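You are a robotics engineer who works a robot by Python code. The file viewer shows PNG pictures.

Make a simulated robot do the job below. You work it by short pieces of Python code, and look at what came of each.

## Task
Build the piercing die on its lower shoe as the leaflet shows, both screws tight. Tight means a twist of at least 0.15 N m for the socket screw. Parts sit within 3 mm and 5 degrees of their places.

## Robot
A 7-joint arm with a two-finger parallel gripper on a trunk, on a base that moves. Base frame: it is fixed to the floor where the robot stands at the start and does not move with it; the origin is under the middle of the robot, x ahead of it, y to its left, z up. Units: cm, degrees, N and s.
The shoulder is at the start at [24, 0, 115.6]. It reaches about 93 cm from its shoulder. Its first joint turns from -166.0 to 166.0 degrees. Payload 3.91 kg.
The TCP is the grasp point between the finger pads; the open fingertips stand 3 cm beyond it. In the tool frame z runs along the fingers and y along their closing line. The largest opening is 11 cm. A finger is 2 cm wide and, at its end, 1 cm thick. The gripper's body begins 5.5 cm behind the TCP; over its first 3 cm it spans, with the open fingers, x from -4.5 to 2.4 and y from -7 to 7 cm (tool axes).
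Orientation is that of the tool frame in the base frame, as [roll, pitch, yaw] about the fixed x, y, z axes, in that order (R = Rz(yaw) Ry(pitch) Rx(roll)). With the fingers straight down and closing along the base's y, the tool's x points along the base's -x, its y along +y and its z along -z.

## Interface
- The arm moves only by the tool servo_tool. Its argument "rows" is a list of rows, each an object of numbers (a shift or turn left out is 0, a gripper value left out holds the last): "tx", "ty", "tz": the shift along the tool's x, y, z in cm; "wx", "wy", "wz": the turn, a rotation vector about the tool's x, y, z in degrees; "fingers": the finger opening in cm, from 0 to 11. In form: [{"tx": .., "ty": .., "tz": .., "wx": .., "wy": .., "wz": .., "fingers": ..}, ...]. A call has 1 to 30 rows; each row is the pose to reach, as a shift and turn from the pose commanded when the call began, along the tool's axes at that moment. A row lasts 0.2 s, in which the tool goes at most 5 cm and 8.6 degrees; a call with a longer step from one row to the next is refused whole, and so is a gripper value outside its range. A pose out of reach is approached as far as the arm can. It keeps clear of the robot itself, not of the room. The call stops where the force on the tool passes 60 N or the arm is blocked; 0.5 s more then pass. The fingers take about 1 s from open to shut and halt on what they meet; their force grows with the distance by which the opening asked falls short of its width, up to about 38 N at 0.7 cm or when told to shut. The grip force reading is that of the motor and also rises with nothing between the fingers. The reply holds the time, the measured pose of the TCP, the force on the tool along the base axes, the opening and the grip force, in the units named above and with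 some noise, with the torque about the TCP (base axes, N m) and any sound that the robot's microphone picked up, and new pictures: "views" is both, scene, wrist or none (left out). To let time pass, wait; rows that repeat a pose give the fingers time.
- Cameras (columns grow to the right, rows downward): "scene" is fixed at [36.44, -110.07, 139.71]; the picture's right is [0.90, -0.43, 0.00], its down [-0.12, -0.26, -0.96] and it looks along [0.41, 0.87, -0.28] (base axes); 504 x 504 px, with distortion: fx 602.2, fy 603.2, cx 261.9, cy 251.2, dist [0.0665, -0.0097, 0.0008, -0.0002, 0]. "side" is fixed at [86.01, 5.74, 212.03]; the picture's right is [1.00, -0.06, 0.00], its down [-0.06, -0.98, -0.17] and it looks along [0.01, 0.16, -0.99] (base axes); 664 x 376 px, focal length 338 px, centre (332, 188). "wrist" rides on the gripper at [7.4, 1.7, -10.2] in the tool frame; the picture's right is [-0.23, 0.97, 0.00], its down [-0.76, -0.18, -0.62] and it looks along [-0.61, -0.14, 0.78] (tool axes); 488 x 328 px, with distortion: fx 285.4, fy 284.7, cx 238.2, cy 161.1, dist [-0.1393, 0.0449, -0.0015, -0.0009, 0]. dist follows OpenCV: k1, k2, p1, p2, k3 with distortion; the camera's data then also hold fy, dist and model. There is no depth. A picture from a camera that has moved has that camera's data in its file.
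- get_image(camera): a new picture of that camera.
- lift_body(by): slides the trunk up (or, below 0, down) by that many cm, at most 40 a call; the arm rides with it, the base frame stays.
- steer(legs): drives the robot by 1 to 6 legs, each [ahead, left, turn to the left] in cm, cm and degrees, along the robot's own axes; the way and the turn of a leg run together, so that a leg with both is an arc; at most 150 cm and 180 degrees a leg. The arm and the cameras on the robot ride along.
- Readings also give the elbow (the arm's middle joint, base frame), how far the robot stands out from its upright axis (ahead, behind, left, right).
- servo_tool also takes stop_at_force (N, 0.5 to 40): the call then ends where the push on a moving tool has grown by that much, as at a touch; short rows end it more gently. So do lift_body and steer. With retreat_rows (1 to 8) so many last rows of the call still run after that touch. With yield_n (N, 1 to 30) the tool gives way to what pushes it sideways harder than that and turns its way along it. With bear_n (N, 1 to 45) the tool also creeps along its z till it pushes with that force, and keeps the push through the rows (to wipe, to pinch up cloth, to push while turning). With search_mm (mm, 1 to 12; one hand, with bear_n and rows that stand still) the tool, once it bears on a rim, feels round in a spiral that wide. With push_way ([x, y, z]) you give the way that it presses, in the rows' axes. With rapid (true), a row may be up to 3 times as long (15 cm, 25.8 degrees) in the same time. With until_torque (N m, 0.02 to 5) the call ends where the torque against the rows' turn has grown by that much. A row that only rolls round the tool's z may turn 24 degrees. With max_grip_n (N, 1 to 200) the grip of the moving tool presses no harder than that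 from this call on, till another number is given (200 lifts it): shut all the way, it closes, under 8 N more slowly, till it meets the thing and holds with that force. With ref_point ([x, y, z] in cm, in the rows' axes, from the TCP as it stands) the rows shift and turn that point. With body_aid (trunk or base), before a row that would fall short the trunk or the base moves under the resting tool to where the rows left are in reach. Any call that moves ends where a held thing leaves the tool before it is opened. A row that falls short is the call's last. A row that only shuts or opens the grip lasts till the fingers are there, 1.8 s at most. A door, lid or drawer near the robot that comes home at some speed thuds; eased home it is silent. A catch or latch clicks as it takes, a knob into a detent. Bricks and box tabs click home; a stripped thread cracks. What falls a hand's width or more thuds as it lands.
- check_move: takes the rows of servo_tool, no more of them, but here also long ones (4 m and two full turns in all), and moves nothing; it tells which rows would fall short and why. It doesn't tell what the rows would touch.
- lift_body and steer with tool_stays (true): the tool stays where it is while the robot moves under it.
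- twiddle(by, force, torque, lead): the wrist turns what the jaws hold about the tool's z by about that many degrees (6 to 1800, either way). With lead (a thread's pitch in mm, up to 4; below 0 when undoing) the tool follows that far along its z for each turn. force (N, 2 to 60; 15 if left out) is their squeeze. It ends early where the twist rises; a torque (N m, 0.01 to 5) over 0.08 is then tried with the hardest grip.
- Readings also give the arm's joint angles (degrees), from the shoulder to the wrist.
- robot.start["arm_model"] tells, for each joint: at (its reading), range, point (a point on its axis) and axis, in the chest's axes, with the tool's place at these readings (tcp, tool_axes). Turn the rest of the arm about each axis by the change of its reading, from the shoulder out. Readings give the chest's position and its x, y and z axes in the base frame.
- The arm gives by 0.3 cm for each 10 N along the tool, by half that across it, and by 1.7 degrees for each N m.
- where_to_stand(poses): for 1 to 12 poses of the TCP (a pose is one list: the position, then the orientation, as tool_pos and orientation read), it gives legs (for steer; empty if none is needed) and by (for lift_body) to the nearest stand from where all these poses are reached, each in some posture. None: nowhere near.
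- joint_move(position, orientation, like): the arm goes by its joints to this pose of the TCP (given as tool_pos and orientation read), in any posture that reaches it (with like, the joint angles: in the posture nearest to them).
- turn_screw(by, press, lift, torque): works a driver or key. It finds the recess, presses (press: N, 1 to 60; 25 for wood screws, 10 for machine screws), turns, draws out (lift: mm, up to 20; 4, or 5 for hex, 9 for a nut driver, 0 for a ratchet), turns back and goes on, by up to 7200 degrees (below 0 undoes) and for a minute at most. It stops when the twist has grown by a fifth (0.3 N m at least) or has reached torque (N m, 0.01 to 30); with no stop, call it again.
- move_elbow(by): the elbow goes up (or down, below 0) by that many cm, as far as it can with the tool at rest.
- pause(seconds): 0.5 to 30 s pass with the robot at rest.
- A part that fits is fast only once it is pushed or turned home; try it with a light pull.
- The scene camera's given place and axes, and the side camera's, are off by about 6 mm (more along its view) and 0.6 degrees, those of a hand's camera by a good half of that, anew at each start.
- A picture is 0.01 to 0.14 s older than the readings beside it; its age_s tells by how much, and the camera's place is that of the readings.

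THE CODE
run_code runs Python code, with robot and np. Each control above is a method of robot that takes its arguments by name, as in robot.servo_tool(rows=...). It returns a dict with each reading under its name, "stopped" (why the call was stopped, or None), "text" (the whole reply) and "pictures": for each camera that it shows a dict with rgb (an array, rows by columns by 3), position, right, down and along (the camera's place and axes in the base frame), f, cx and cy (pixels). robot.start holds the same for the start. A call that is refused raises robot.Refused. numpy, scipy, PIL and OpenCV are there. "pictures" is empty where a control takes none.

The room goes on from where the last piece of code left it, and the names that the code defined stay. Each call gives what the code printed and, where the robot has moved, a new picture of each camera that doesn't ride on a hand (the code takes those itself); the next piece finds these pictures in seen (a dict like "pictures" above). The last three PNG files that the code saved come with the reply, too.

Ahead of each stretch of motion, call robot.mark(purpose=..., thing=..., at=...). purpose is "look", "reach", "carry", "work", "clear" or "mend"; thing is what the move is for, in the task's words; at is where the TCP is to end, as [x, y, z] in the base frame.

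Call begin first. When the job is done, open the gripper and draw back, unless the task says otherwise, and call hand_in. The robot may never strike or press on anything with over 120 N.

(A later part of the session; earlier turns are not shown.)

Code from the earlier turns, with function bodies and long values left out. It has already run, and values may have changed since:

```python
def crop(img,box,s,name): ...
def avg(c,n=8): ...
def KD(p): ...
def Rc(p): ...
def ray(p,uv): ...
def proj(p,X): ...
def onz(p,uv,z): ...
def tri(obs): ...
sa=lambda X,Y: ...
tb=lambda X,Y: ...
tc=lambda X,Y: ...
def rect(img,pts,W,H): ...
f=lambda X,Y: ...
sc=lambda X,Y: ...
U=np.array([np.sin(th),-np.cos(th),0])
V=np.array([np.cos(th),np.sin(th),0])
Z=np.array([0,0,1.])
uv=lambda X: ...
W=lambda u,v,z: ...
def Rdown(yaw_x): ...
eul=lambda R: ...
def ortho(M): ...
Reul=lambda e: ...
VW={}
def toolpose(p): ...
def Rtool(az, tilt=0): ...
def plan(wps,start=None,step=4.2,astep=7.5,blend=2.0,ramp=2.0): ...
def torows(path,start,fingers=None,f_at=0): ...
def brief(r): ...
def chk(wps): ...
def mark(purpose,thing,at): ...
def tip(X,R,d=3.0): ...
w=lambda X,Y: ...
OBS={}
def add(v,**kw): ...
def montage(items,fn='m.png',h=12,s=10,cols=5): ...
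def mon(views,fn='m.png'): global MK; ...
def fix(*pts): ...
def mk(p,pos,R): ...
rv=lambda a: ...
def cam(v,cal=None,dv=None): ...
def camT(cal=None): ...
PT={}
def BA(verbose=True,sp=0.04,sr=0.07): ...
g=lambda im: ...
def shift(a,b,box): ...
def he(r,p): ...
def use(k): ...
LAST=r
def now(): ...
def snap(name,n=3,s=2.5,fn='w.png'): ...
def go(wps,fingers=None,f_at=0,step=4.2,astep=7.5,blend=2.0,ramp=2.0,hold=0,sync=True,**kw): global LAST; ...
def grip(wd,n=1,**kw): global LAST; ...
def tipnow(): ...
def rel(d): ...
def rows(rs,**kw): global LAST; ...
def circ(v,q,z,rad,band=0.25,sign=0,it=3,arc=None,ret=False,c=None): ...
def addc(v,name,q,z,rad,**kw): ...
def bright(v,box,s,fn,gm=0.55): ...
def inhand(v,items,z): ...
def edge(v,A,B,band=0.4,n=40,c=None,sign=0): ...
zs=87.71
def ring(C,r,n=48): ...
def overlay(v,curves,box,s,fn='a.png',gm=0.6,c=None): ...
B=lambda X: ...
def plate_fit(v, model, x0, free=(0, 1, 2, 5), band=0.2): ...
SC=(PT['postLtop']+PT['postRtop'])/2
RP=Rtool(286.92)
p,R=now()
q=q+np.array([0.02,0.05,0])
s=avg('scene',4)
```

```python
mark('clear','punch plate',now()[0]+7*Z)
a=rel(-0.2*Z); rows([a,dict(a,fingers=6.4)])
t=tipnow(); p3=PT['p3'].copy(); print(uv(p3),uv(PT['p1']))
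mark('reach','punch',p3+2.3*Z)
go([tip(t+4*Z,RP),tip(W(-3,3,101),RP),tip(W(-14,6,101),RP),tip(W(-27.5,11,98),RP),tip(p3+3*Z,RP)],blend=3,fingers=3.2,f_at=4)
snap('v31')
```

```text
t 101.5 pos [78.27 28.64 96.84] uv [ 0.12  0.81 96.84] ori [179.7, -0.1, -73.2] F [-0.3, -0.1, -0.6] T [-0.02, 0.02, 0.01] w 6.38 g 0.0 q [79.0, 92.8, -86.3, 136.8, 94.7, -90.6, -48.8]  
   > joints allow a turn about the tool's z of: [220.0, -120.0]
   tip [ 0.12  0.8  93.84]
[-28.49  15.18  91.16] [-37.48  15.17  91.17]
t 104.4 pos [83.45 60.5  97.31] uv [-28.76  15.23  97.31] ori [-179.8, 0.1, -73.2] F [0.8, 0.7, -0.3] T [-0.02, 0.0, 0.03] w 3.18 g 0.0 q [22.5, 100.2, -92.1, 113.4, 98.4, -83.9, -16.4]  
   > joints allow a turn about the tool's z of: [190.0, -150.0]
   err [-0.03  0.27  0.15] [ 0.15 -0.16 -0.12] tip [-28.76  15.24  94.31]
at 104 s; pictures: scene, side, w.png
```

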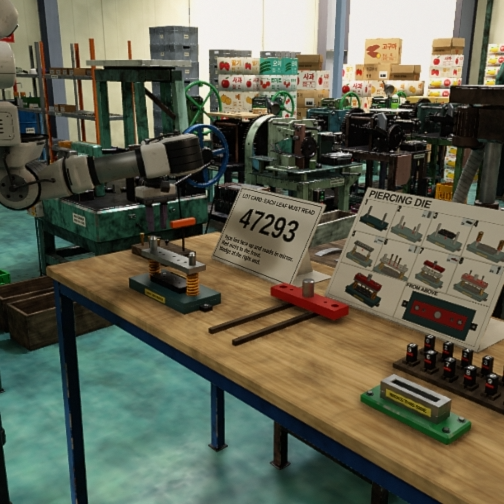

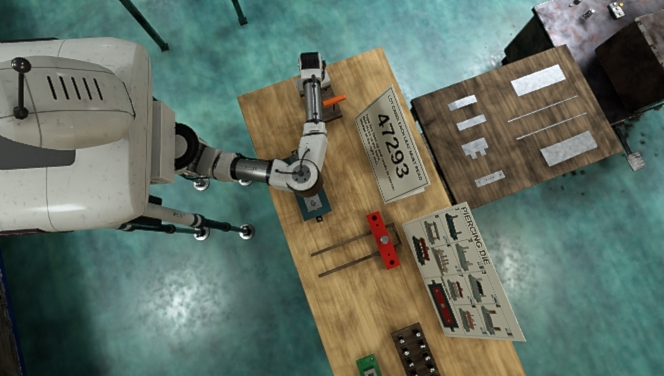

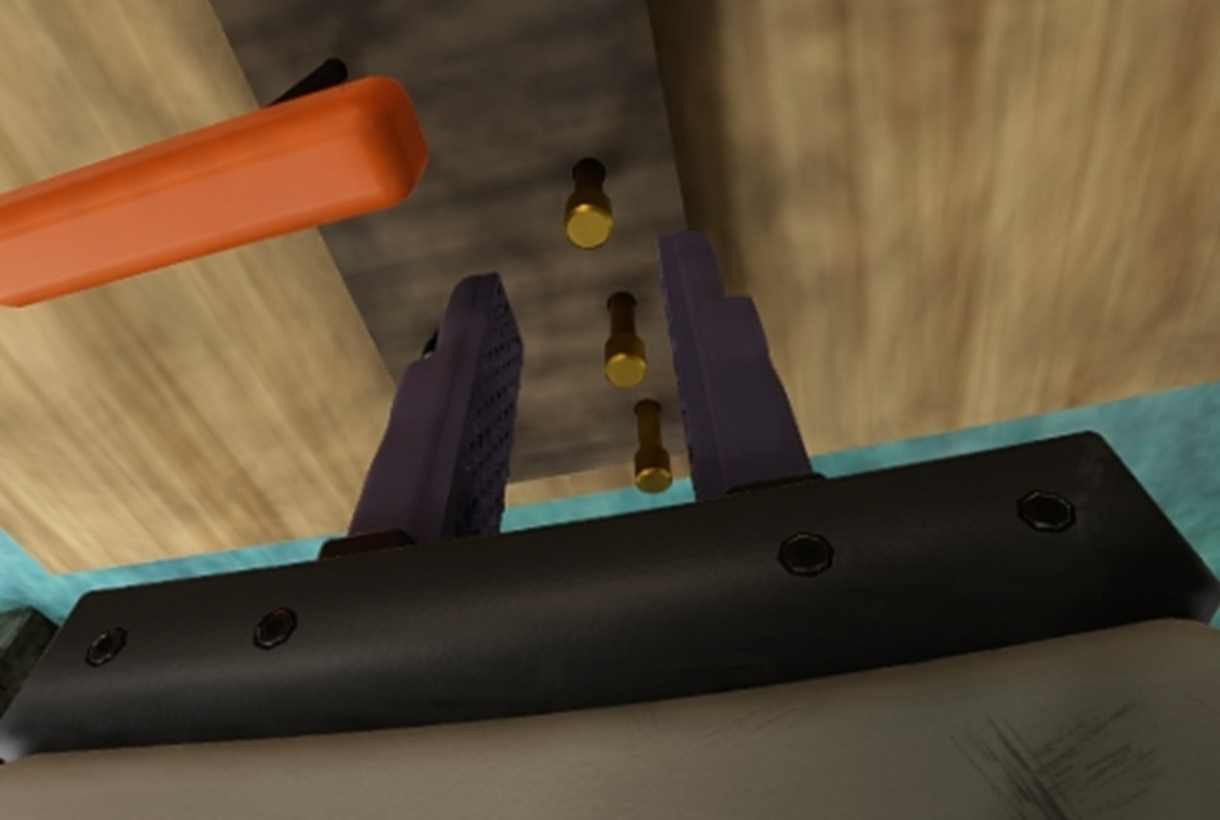

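```python
zp=91.16
addc('v31','p3',(588,227),zp,.5,band=.1); addc('v31','p2',(626,370),zp,.5,band=.1); addc('v31','p1',(653,479),zp,.5,band=.1)
C=[onz(cam('v31'),OBS[('v31',n)],zp) for n in ['p3','p2','p1']]
overlay('v31',[np.vstack([ring(c,.5,16) for c in C]),np.vstack([ring(c-1.1*Z,.59,16) for c in C]),np.vstack([ring(c-3.7*Z,.38,12) for c in C])],(210,55,290,205),8)
bright('v31',(210,55,290,205),8,'b.png')
```

```text
v31 p3 moved [0.07 0.79] [-28.69  15.23  91.16] dia 1.005 inl 1.00
v31 p2 moved [0.01 0.08] [-33.11  15.23  91.16] dia 1.110 inl 1.00
v31 p1 moved [0.28 0.44] [-37.57  15.28  91.16] dia 1.116 inl 0.98
at 104 s; pictures: a.png, b.png
```

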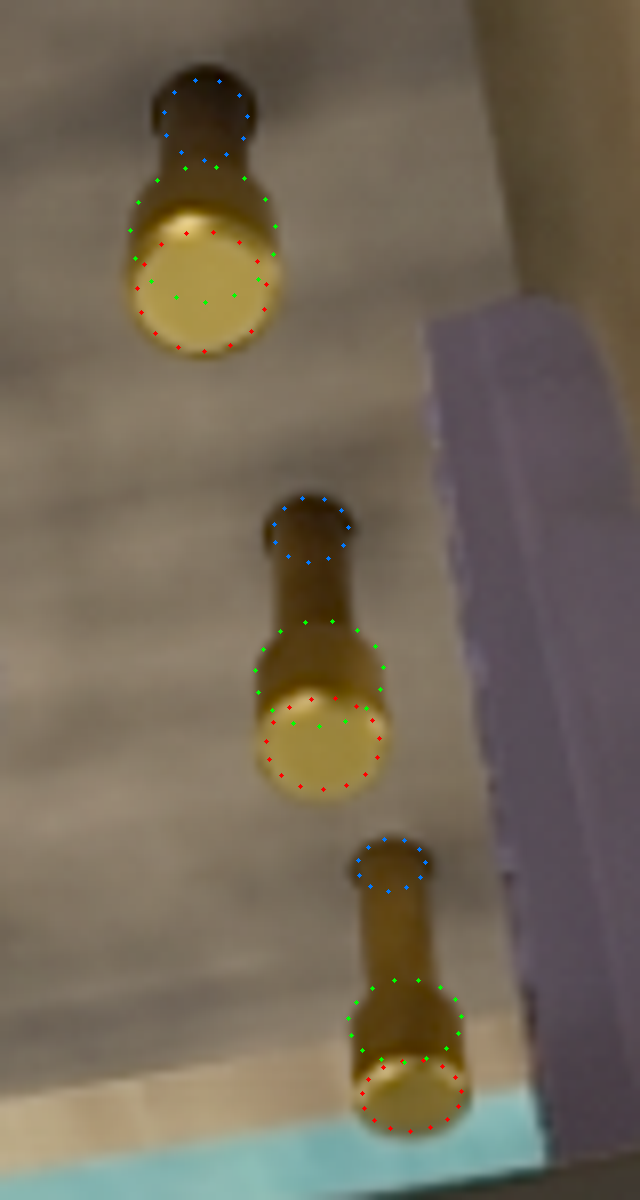

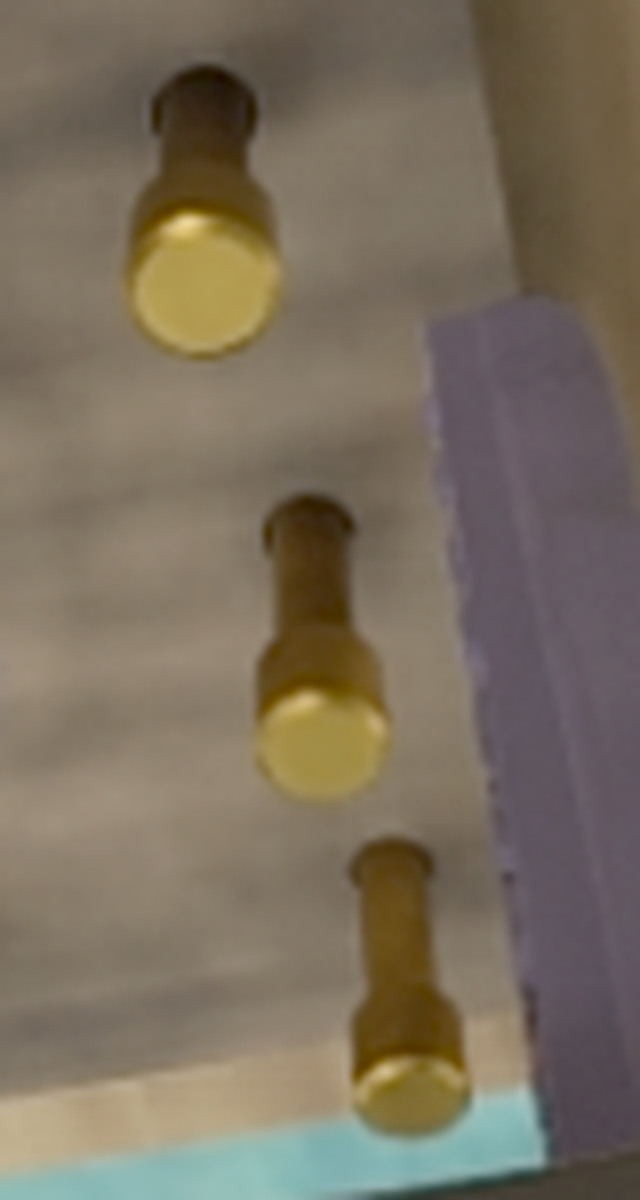

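```python
c3=W(-28.67,15.22,zp)
go([tip(c3-0.85*Z,RP)],step=2,fingers=2.6)
snap('v32',fn=None); px,C,d,inl=circ('v32',proj(cam('v32'),c3)[0],zp,.52,band=.15); p,R=now(); e=R.T@(C-p); print(uv(C),d,inl,e)
if abs(e[1])<0.15:
    grip(0,max_grip_n=25); snap('v33')
    crop((255*(np.hstack([VW['v32']['rgb'][70:210,205:275],VW['v33']['rgb'][70:210,205:275]])/255.)**.6).astype(np.uint8),(0,0,140,140),8,'a.png')
```

```text
t 105.9 pos [83.3  60.5  93.33] uv [-28.8   15.09  93.33] ori [-179.7, 0.2, -73.2] F [0.3, -0.5, 1.0] T [-0.01, 0.01, 0.0] w 2.59 g 0.1 q [22.0, 97.6, -96.5, 113.5, 94.2, -80.8, -15.9]  
   > joints allow a turn about the tool's z of: [190.0, -150.0]
   err [-0.17  0.09  0.02] [ 0.28 -0.23 -0.12] tip [-28.81  15.1   90.33]
[-28.73  15.04  91.16] 1.1201582088586575 0.8333333333333334 [0.08 0.06 2.17]
t 107.2 pos [83.3  60.48 93.31] uv [-28.79  15.08  93.31] ori [-180.0, -0.2, -72.9] F [-0.3, 0.7, 0.3] T [0.04, -0.01, -0.01] w 1.08 g 24.1 q [21.8, 97.6, -96.5, 113.4, 94.4, -81.1, -16.2]  
   > mean force: [0.19, -0.02, 0.04]
   > joints allow a turn about the tool's z of: [190.0, -150.0]
at 107 s; pictures: scene, side, w.png, a.png
```

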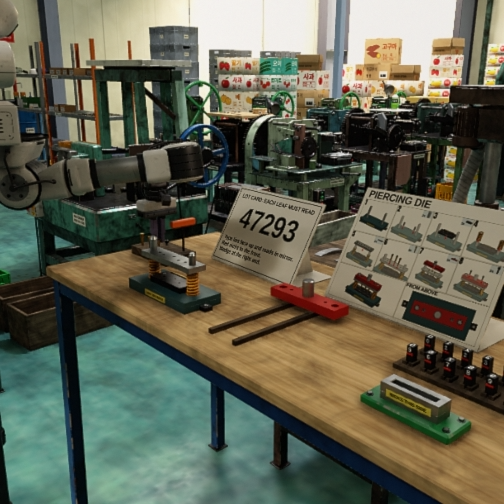

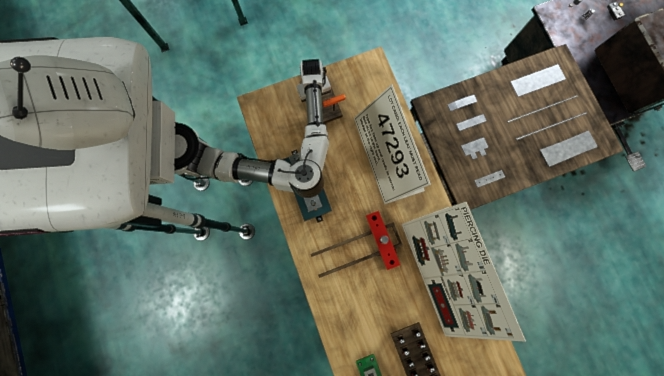

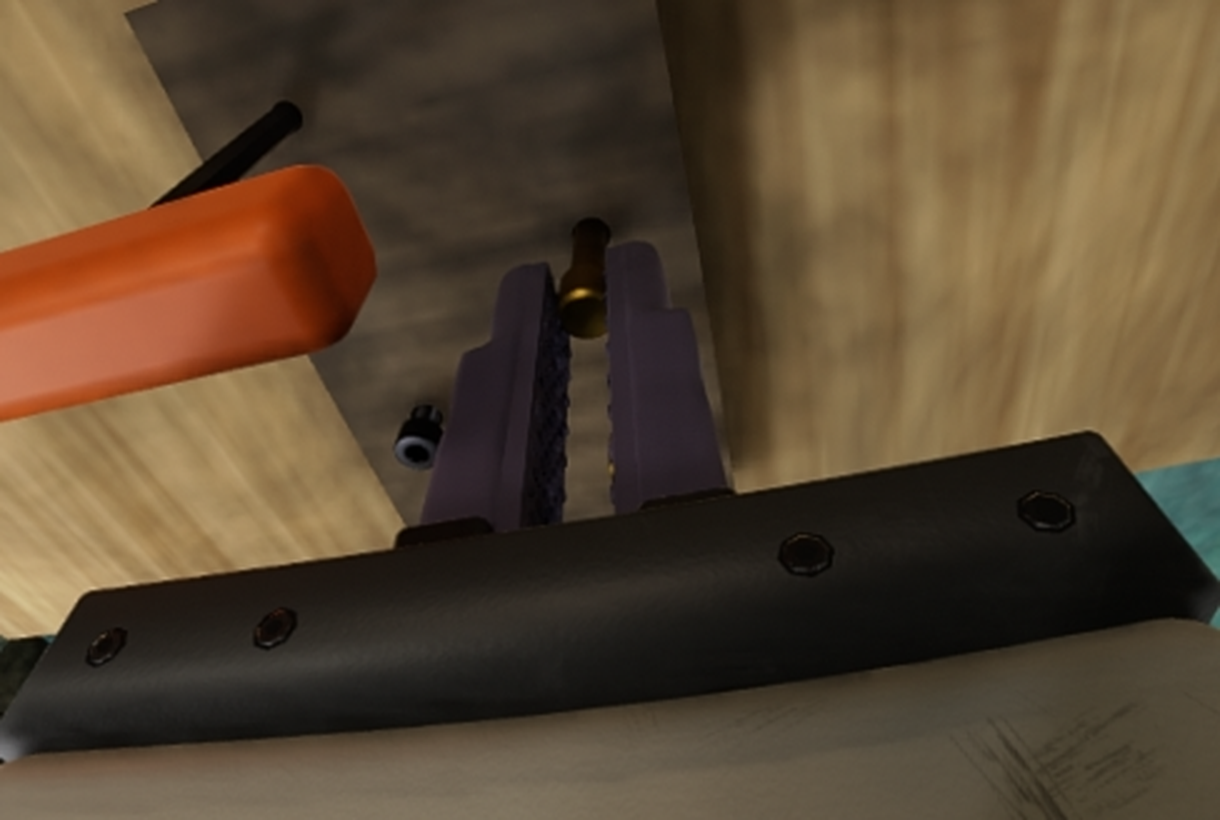

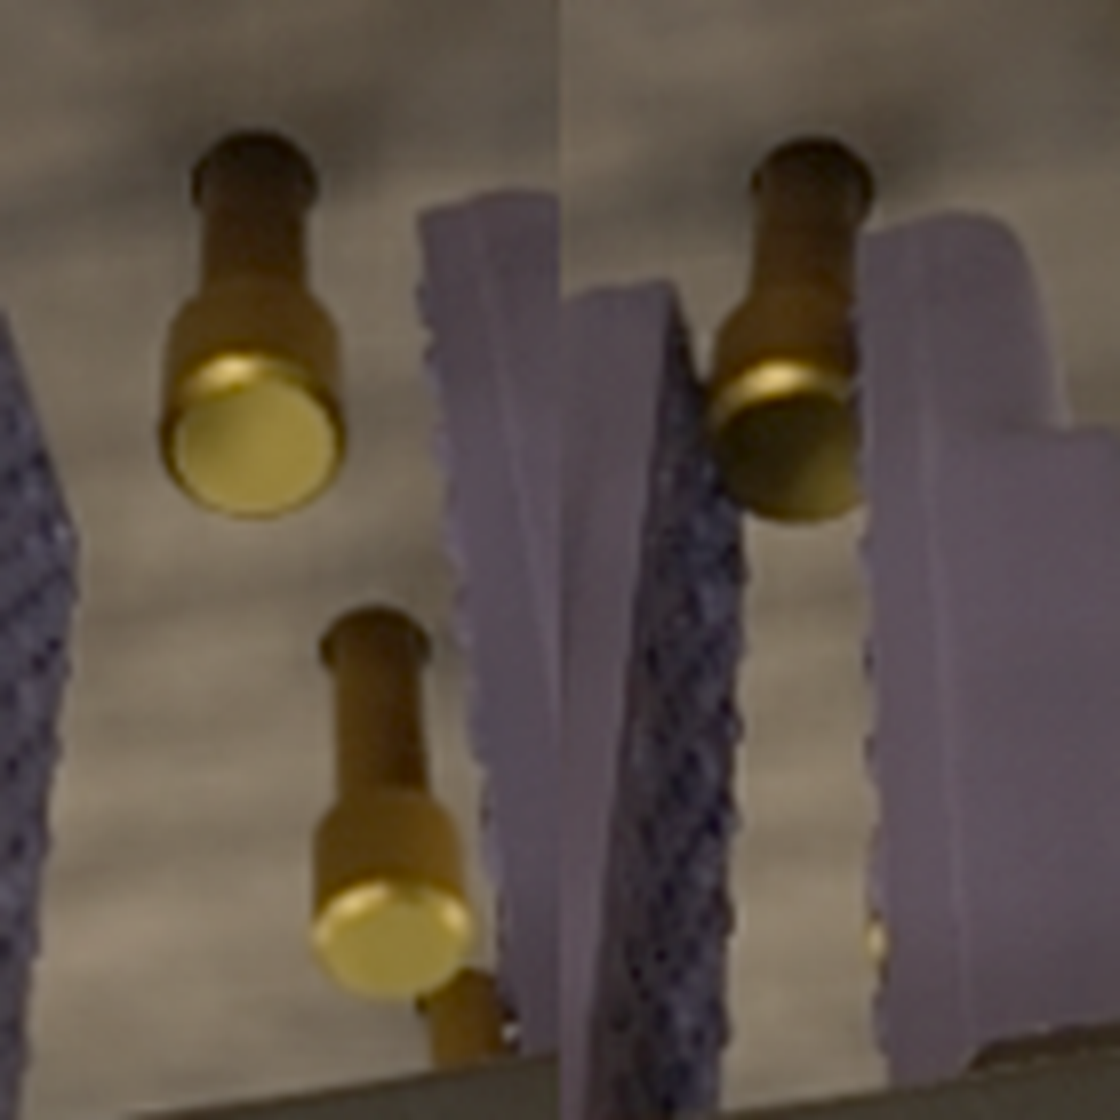

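```python
ex=RP[:,0]; ey=RP[:,1]; ZG=95.0
HP=[SC-3.312*ex+.5*ey+ZG*Z, SC-.5*ey+ZG*Z, SC+3.312*ex+.5*ey+ZG*Z]
mark('carry','punch',HP[0]+3.2*Z)
p,RG=now()
go([(p+6*Z,RG),(W(-27,11,104),RP),(W(-8,5.5,106.5),RP),(HP[0]+10.8*Z,RP)],blend=2.5,step=3.8)
snap('v34'); s=avg('scene',6); crop(s['rgb'],(140,210,210,280),12,'b.png')
```

```text
t 110.2 pos [ 77.06  31.74 105.72] uv [ -3.2    0.58 105.72] ori [-179.9, 0.1, -72.8] F [-0.8, 0.5, 0.2] T [-0.02, 0.0, 0.0] w 1.08 g 24.0 q [75.5, 97.9, -71.4, 136.5, 109.0, -96.8, -43.6]  
   > joints allow a turn about the tool's z of: [100.0, -130.0]
   err [ 0.14 -0.18 -0.08] [ 0.12 -0.07  0.28] tip [ -3.21   0.58 102.72]
at 110 s; pictures: scene, side, w.png, b.png
```

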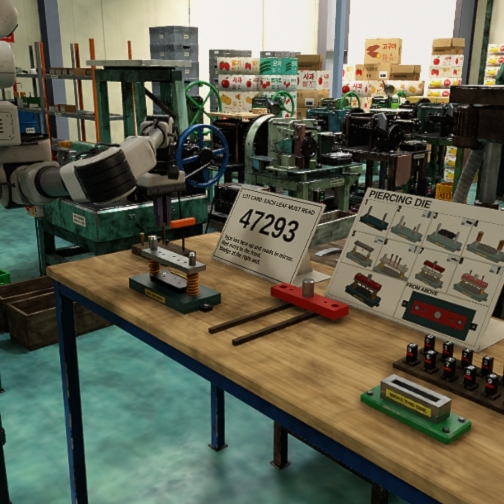

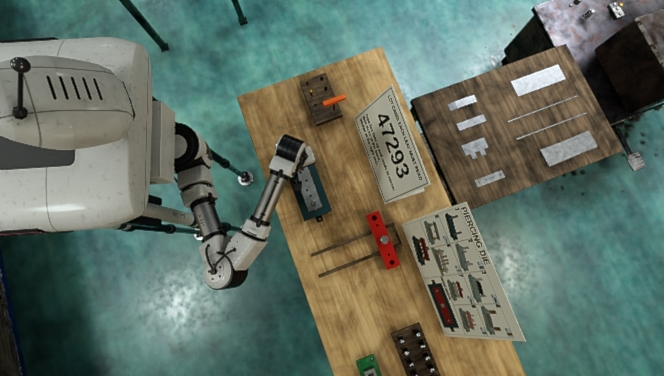

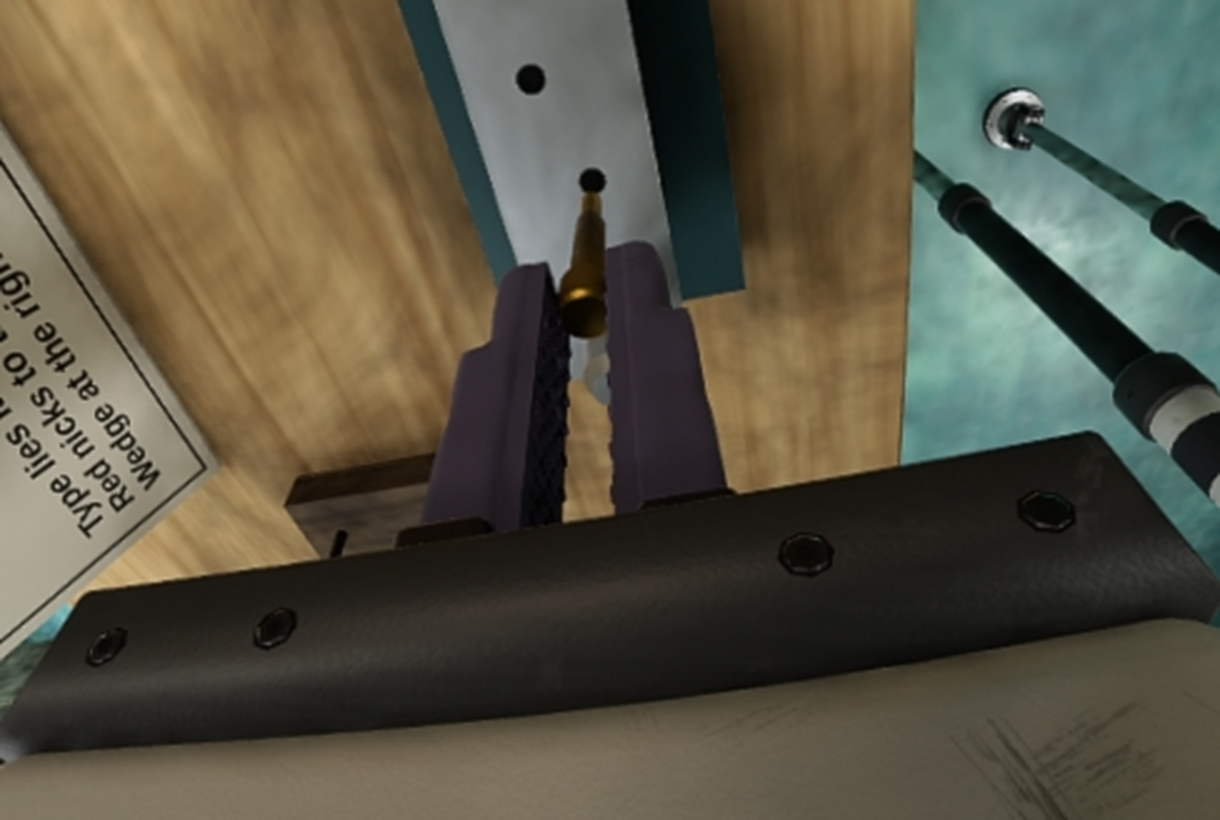

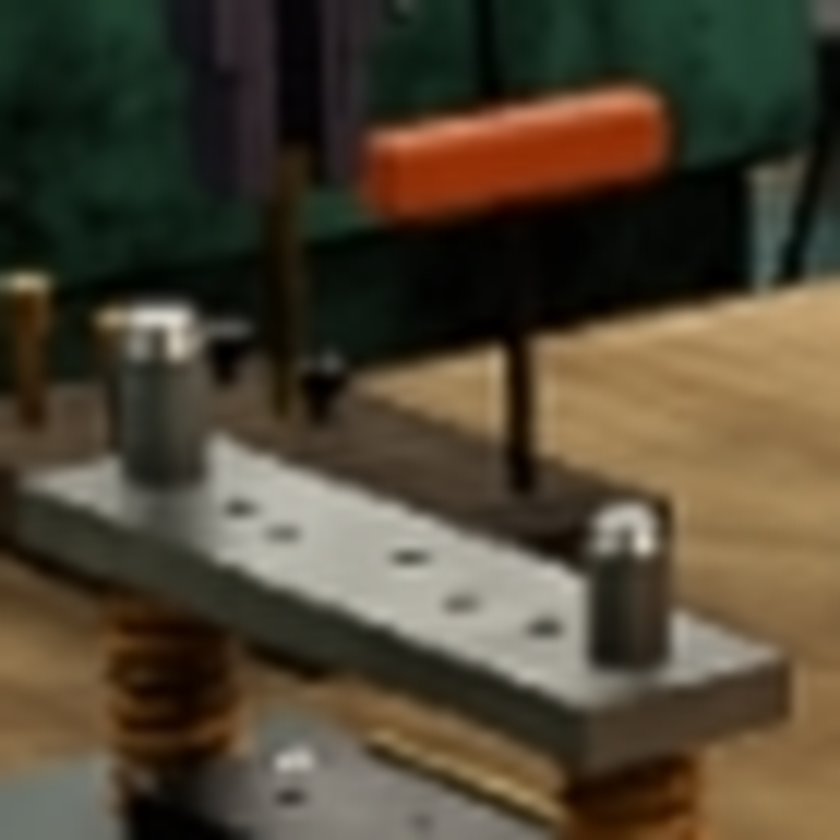

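```python
for q in [(592,181),(530,79)]:
    px,C,d,inl=circ('v34',w(*q),ZG,.41,sign=1,band=.15); print(uv(C),d,inl)
print([uv(h) for h in HP])
edge('v34',W(-6,-1.5,ZG),W(2,-1.55,ZG)); edge('v34',W(-6,3.5,ZG),W(2,3.45,ZG))
p,R=now(); Tl=lambda *x:p+R@np.array(x,float)
overlay('v34',[ring(Tl(.05,0,2.15),.5,20),ring(Tl(.05,0,3.2),.57,20),ring(Tl(.05,0,6.9),.37,16),ring(Tl(.05,0,8.2),.25,12)],(215,60,260,140),14,gm=.8)
crop(VW['v34']['rgb'],(215,60,260,140),14,'b.png')
print(uv(Tl(.05,0,8.2)))
```

```text
[-3.66  0.6  95.  ] 0.802988556708903 1.0
[-0.33  1.58 95.  ] 0.8195698469750441 1.0
[array([-3.42,  0.5 , 95.  ]), array([-0.1 ,  1.47, 95.  ]), array([ 3.2 ,  0.45, 95.  ])]
v34 edge [-6.  -1.4 95. ] [ 2.   -1.45 95.  ] ang -0.39 inl 1.00 n 34
v34 edge [-6.    3.62 95.  ] [ 2.    3.56 95.  ] ang -0.41 inl 0.97 n 40
[-3.17  0.59 97.52]
at 110 s; pictures: a.png, b.png
```

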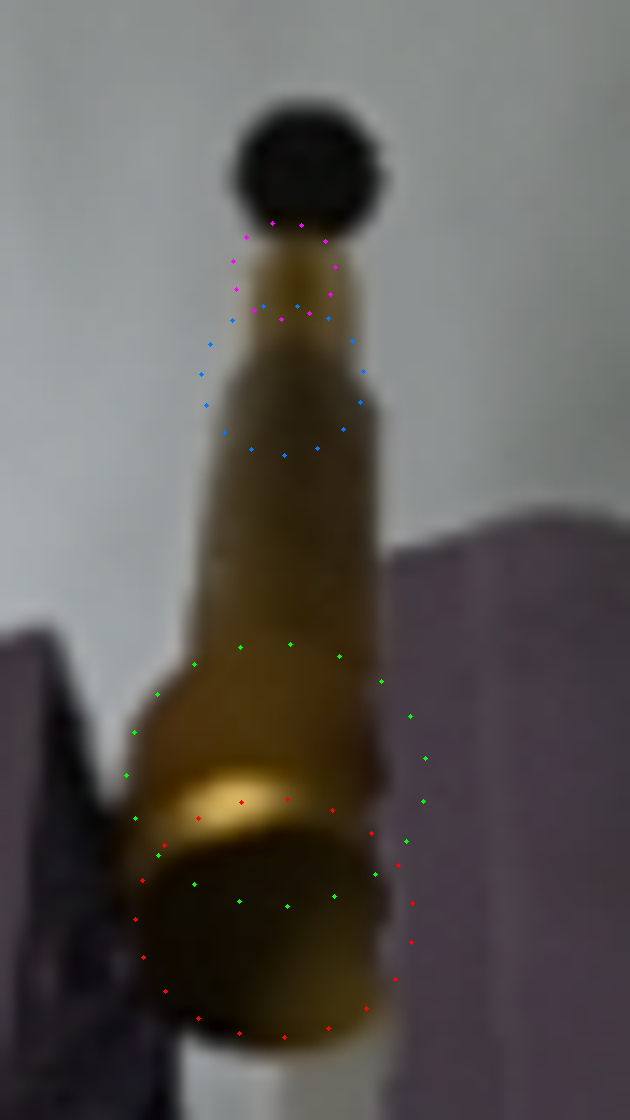

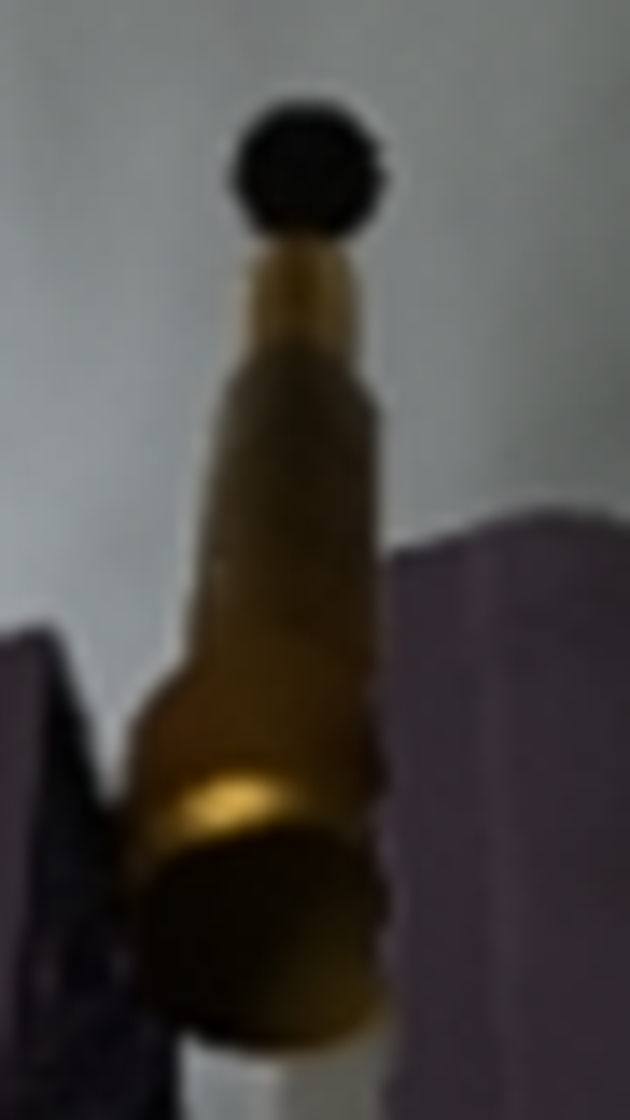

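```python
def plate_off(v,idx,z=None,pts=None,rad=.41):
    ds=[]
    for i in idx:
        X=(pts or HP)[i]; px,C,d,inl=circ(v,proj(cam(v),X+OFF)[0],X[2],rad,sign=1,band=.3,it=4); print('   hole',i,uv(C),'%.3f %.2f'%(d,inl)); ds.append(C-X)
    return np.mean(ds,0)
OFF=-0.235*U+0.105*V
pt_t=np.array([0.0,0.09,8.2]); RI=now()[1]
go([(HP[0]+OFF+1.3*Z-RI@pt_t,RI),(HP[0]+OFF+0.35*Z-RI@pt_t,RI)],step=1,blend=.5)
snap('v35',fn=None); OFF=plate_off('v35',[1]); p,R=now(); print('tip-hole',uv(p+R@pt_t)-uv(HP[0]+OFF))
overlay('v35',[ring(HP[0]+OFF,.41,20),ring(p+R@pt_t,.27,12)],(215,60,260,120),14,gm=.8)
s=avg('scene',6); crop(s['rgb'],(140,210,210,280),12,'b.png')
```

```text
t 111.5 pos [ 77.07  32.25 103.53] uv [ -3.68   0.74 103.53] ori [180.0, -0.1, -72.9] F [-0.8, 0.4, -0.1] T [0.02, 0.0, -0.01] w 1.08 g 24.1 q [74.6, 96.4, -74.8, 137.7, 105.6, -95.3, -42.3]  
   > joints allow a turn about the tool's z of: [130.0, -130.0]
   err [ 0.05  0.06 -0.02] [-0.22  0.04 -0.1 ] tip [ -3.68   0.74 100.53]
   hole 1 [-0.26  1.52 95.  ] 0.824 1.00
tip-hole [-0.09  0.1   0.33]
at 112 s; pictures: scene, side, a.png, b.png
```

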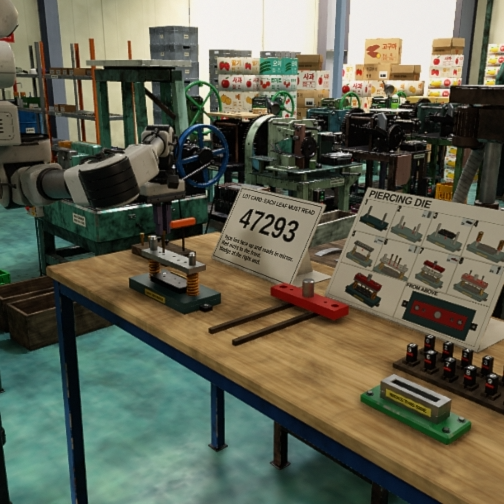

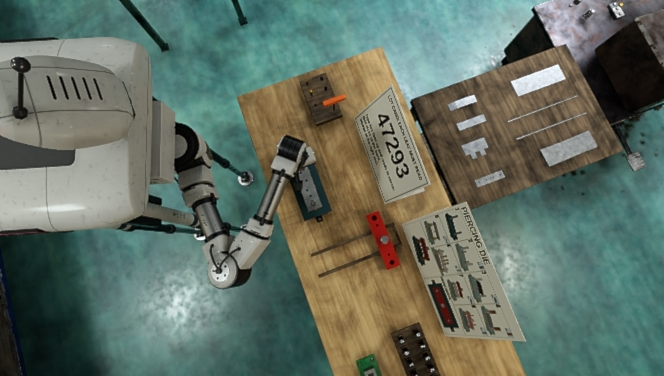

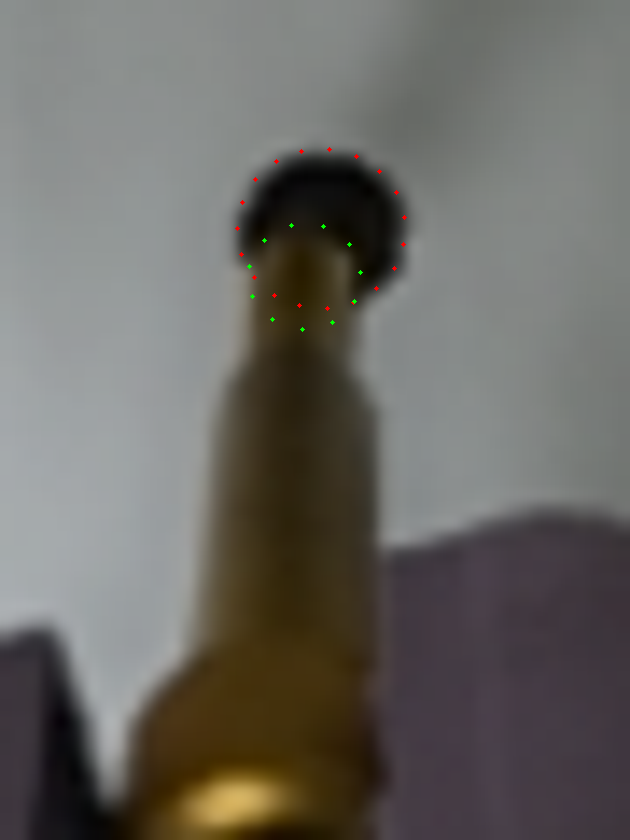

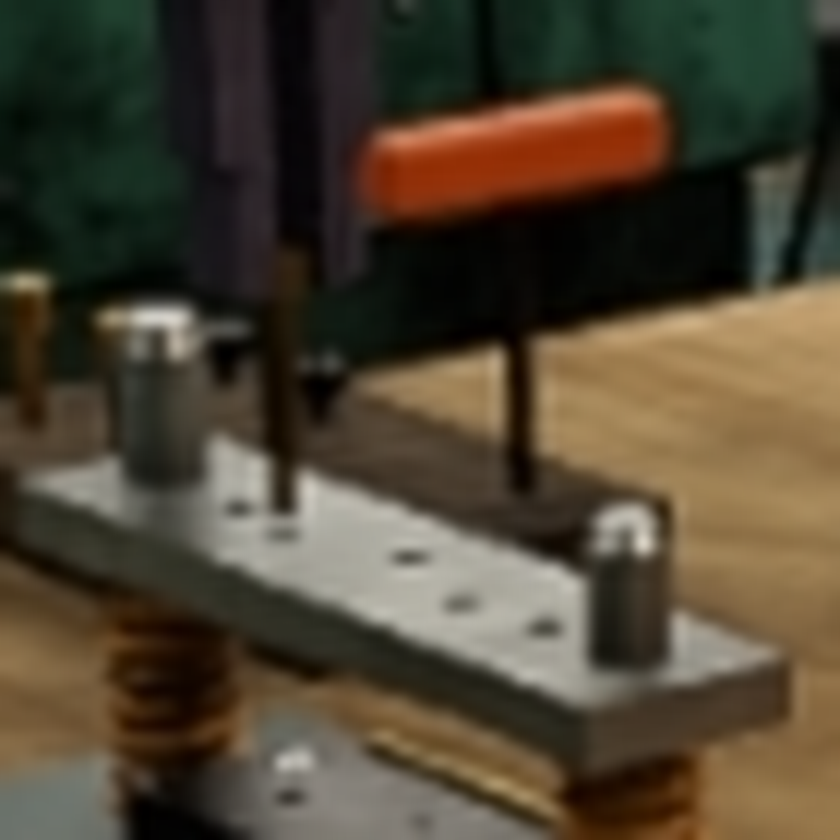

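```python
p,R=now(); q=p+0.04*U-0.1*V
go([(q-0.25*Z,R),(q-1.8*Z-0.02*V,R),(q-5.9*Z-0.08*V+0.03*U,R)],step=0.3,blend=0.05,ramp=0,stop_at_force=5)
snap('v36'); s=avg('scene',4); crop(s['rgb'],(140,220,210,290),12,'b.png')
```

```text
t 116.0 pos [76.91 32.05 98.39] uv [-3.54  0.53 98.39] ori [-179.9, -0.1, -72.9] F [0.4, -0.2, 1.1] T [-0.04, 0.06, 0.0] w 1.08 g 24.3 q [75.2, 93.2, -83.2, 139.9, 97.1, -91.9, -41.9] STOP stopped in row 20: the force on the tool changed by as much as was asked; the commanded pose now lies on the row's line, as far along as the tool got
   > joints allow a turn about the tool's z of: [210.0, -130.0]
   > stopped in row 20: the force on the tool changed by as much as was asked; the commanded pose now lies on the row's line, as far along as the tool got
   err [-0.01 -0.08  0.76] [ 0.03 -0.1   0.  ] tip [-3.54  0.53 95.39]
at 116 s; pictures: scene, side, w.png, b.png
```

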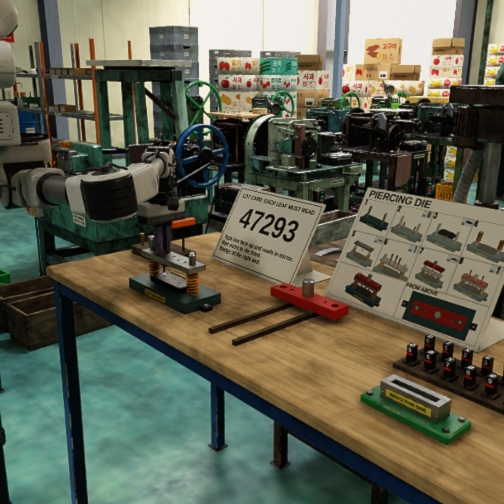

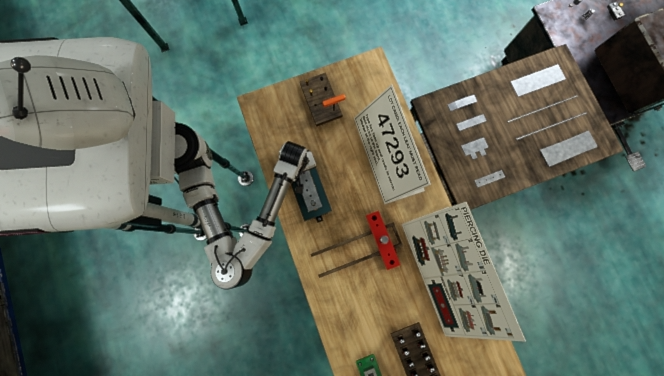

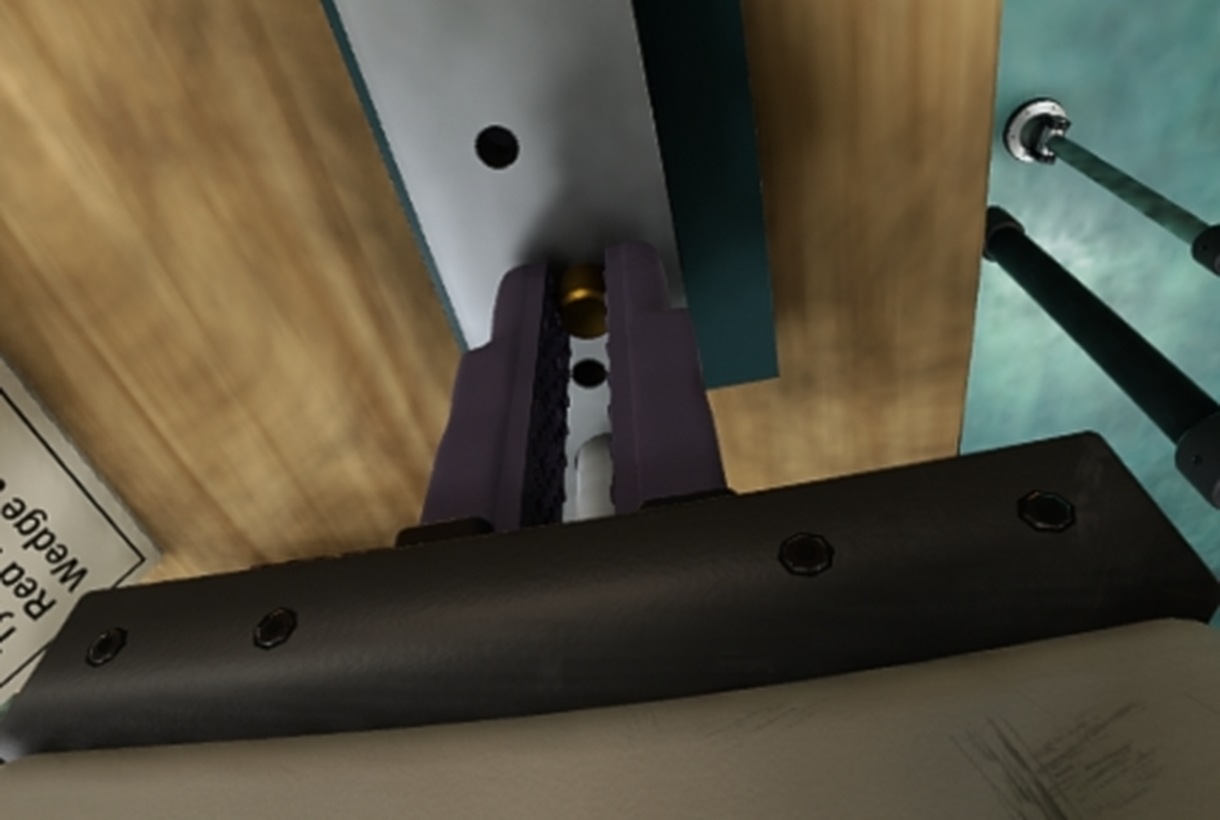

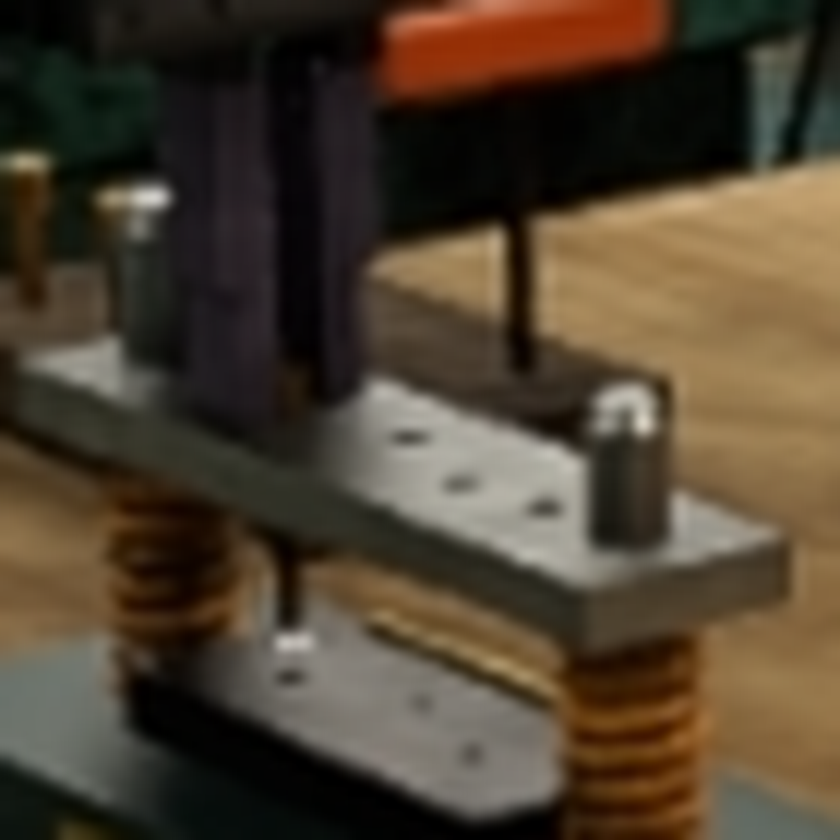

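```python
def fetch_punch(c,tag):
    mark('clear','punch',now()[0]+5*Z)
    grip(3.0); t=tipnow()
    mark('reach','punch',c+2.15*Z)
    go([tip(t+3*Z,RP),tip(t+5.5*Z+3*V-1*U,RP),tip(W(-14,6.5,101),RP),tip(W(-28,10,98),RP),tip(c+2.5*Z,RP)],blend=2.5)
    snap(tag+'a'); px,C,d,inl=circ(tag+'a',proj(cam(tag+'a'),c)[0],zp,.55,band=.3,it=5); print(uv(C),d,inl)
    assert np.linalg.norm(C-c)<0.5 and inl>.6 and .95<d<1.25
    go([tip(C-0.85*Z,RP)],step=2)
    snap(tag+'b',fn=None); px,C,d,inl=circ(tag+'b',proj(cam(tag+'b'),C)[0],zp,.54,band=.25,it=5); p,R=now(); e=R.T@(C-p); print(uv(C),d,inl,e)
    assert abs(e[1])<0.3
    if abs(e[1])>0.07: rows([dict(ty=float(e[1])),dict(ty=float(e[1]),fingers=0)])
    else: grip(0)
    snap(tag+'c',fn=None); assert 0.95<LAST['width']<1.2
def carry_punch(i,tag):
    mark('carry','punch',HP[i]+3.3*Z)
    p,RG=now()
    go([(p+6*Z,RG),(W(-29,10.5,104),RP),(W(-8,5.5,106.5),RP),(HP[i]+OFF+10*Z,RP),(HP[i]+OFF+8.9*Z,RP)],blend=2,step=4)
    snap(tag); s=avg('scene',6); VW[tag+'s']=s; crop(s['rgb'],(140,210,210,280),12,'b.png')
OFF=-0.1*U+0.03*V
fetch_punch(W(-33.05,15.2,zp),'q2'); carry_punch(1,'q2')
OFF=plate_off('q2',[2]); p,R=now(); pt_t=np.array([0.05,0.0,8.05]); print('tip-hole',uv(p+R@pt_t)-uv(HP[1]+OFF))
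overlay('q2',[ring(HP[1]+OFF,.41,20),ring(p+R@pt_t,.27,12),ring(p+R@np.array([0.0,0,2.15]),.5,20)],(215,60,260,140),14,gm=.8)
```

```text
t 116.7 pos [76.91 32.05 98.39] uv [-3.54  0.53 98.39] ori [-179.9, -0.1, -72.9] F [1.0, 0.0, 0.0] T [0.04, -0.02, 0.0] w 3.0 g 0.1 q [75.2, 93.2, -83.2, 139.9, 97.1, -91.9, -41.9]  
   > mean force: [-0.09, -0.09, -0.21]
   > joints allow a turn about the tool's z of: [210.0, -130.0]
t 119.7 pos [82.32 64.53 96.77] uv [-32.94  15.35  96.77] ori [-179.9, 0.0, -73.4] F [1.4, -0.7, 0.6] T [0.01, 0.02, -0.02] w 3.0 g 0.0 q [15.9, 98.7, -92.6, 110.1, 97.2, -84.5, -12.8]  
   > joints allow a turn about the tool's z of: [190.0, -160.0]
   err [ 0.18 -0.06  0.11] [ 0.03 -0.1  -0.32] tip [-32.94  15.36  93.77]
[-33.18  15.17  91.16] 1.125796206921702 0.6166666666666667
t 120.9 pos [82.06 64.76 93.21] uv [-33.24  15.17  93.21] ori [-179.9, 0.1, -73.0] F [0.2, -0.4, 0.4] T [0.01, 0.0, -0.01] w 3.0 g 0.1 q [15.2, 95.7, -95.7, 110.4, 93.3, -82.5, -12.2]  
   > joints allow a turn about the tool's z of: [190.0, -160.0]
   err [-0.02  0.06 -0.1 ] [ 0.12 -0.07  0.08] tip [-33.25  15.18  90.21]
[-33.12  15.29  91.16] 1.129246057499232 0.7833333333333333 [ 0.12 -0.11  2.05]
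t 122.6 pos [82.15 64.79 93.28] uv [-33.24  15.27  93.28] ori [-180.0, 0.1, -73.0] F [0.0, 0.0, -0.3] T [0.0, 0.03, 0.02] w 1.09 g 19.8 q [15.1, 95.7, -95.6, 110.1, 93.4, -82.6, -12.4]  
   > joints allow a turn about the tool's z of: [190.0, -160.0]
   tip [-33.25  15.27  90.28]
t 125.9 pos [ 79.08  29.13 103.76] uv [ -0.11   1.73 103.76] ori [-180.0, 0.1, -73.0] F [0.5, -0.1, 0.2] T [0.0, -0.02, -0.01] w 1.09 g 20.4 q [76.8, 93.7, -74.5, 133.5, 103.6, -98.5, -48.6]  
   > joints allow a turn about the tool's z of: [160.0, -120.0]
   err [ 0.24 -0.02 -0.14] [0.1  0.03 0.08] tip [ -0.11   1.73 100.76]
   hole 2 [ 3.12  0.52 95.  ] 0.821 1.00
tip-hole [0.12 0.19 0.71]
at 126 s; pictures: scene, side, w.png, b.png, a.png
```

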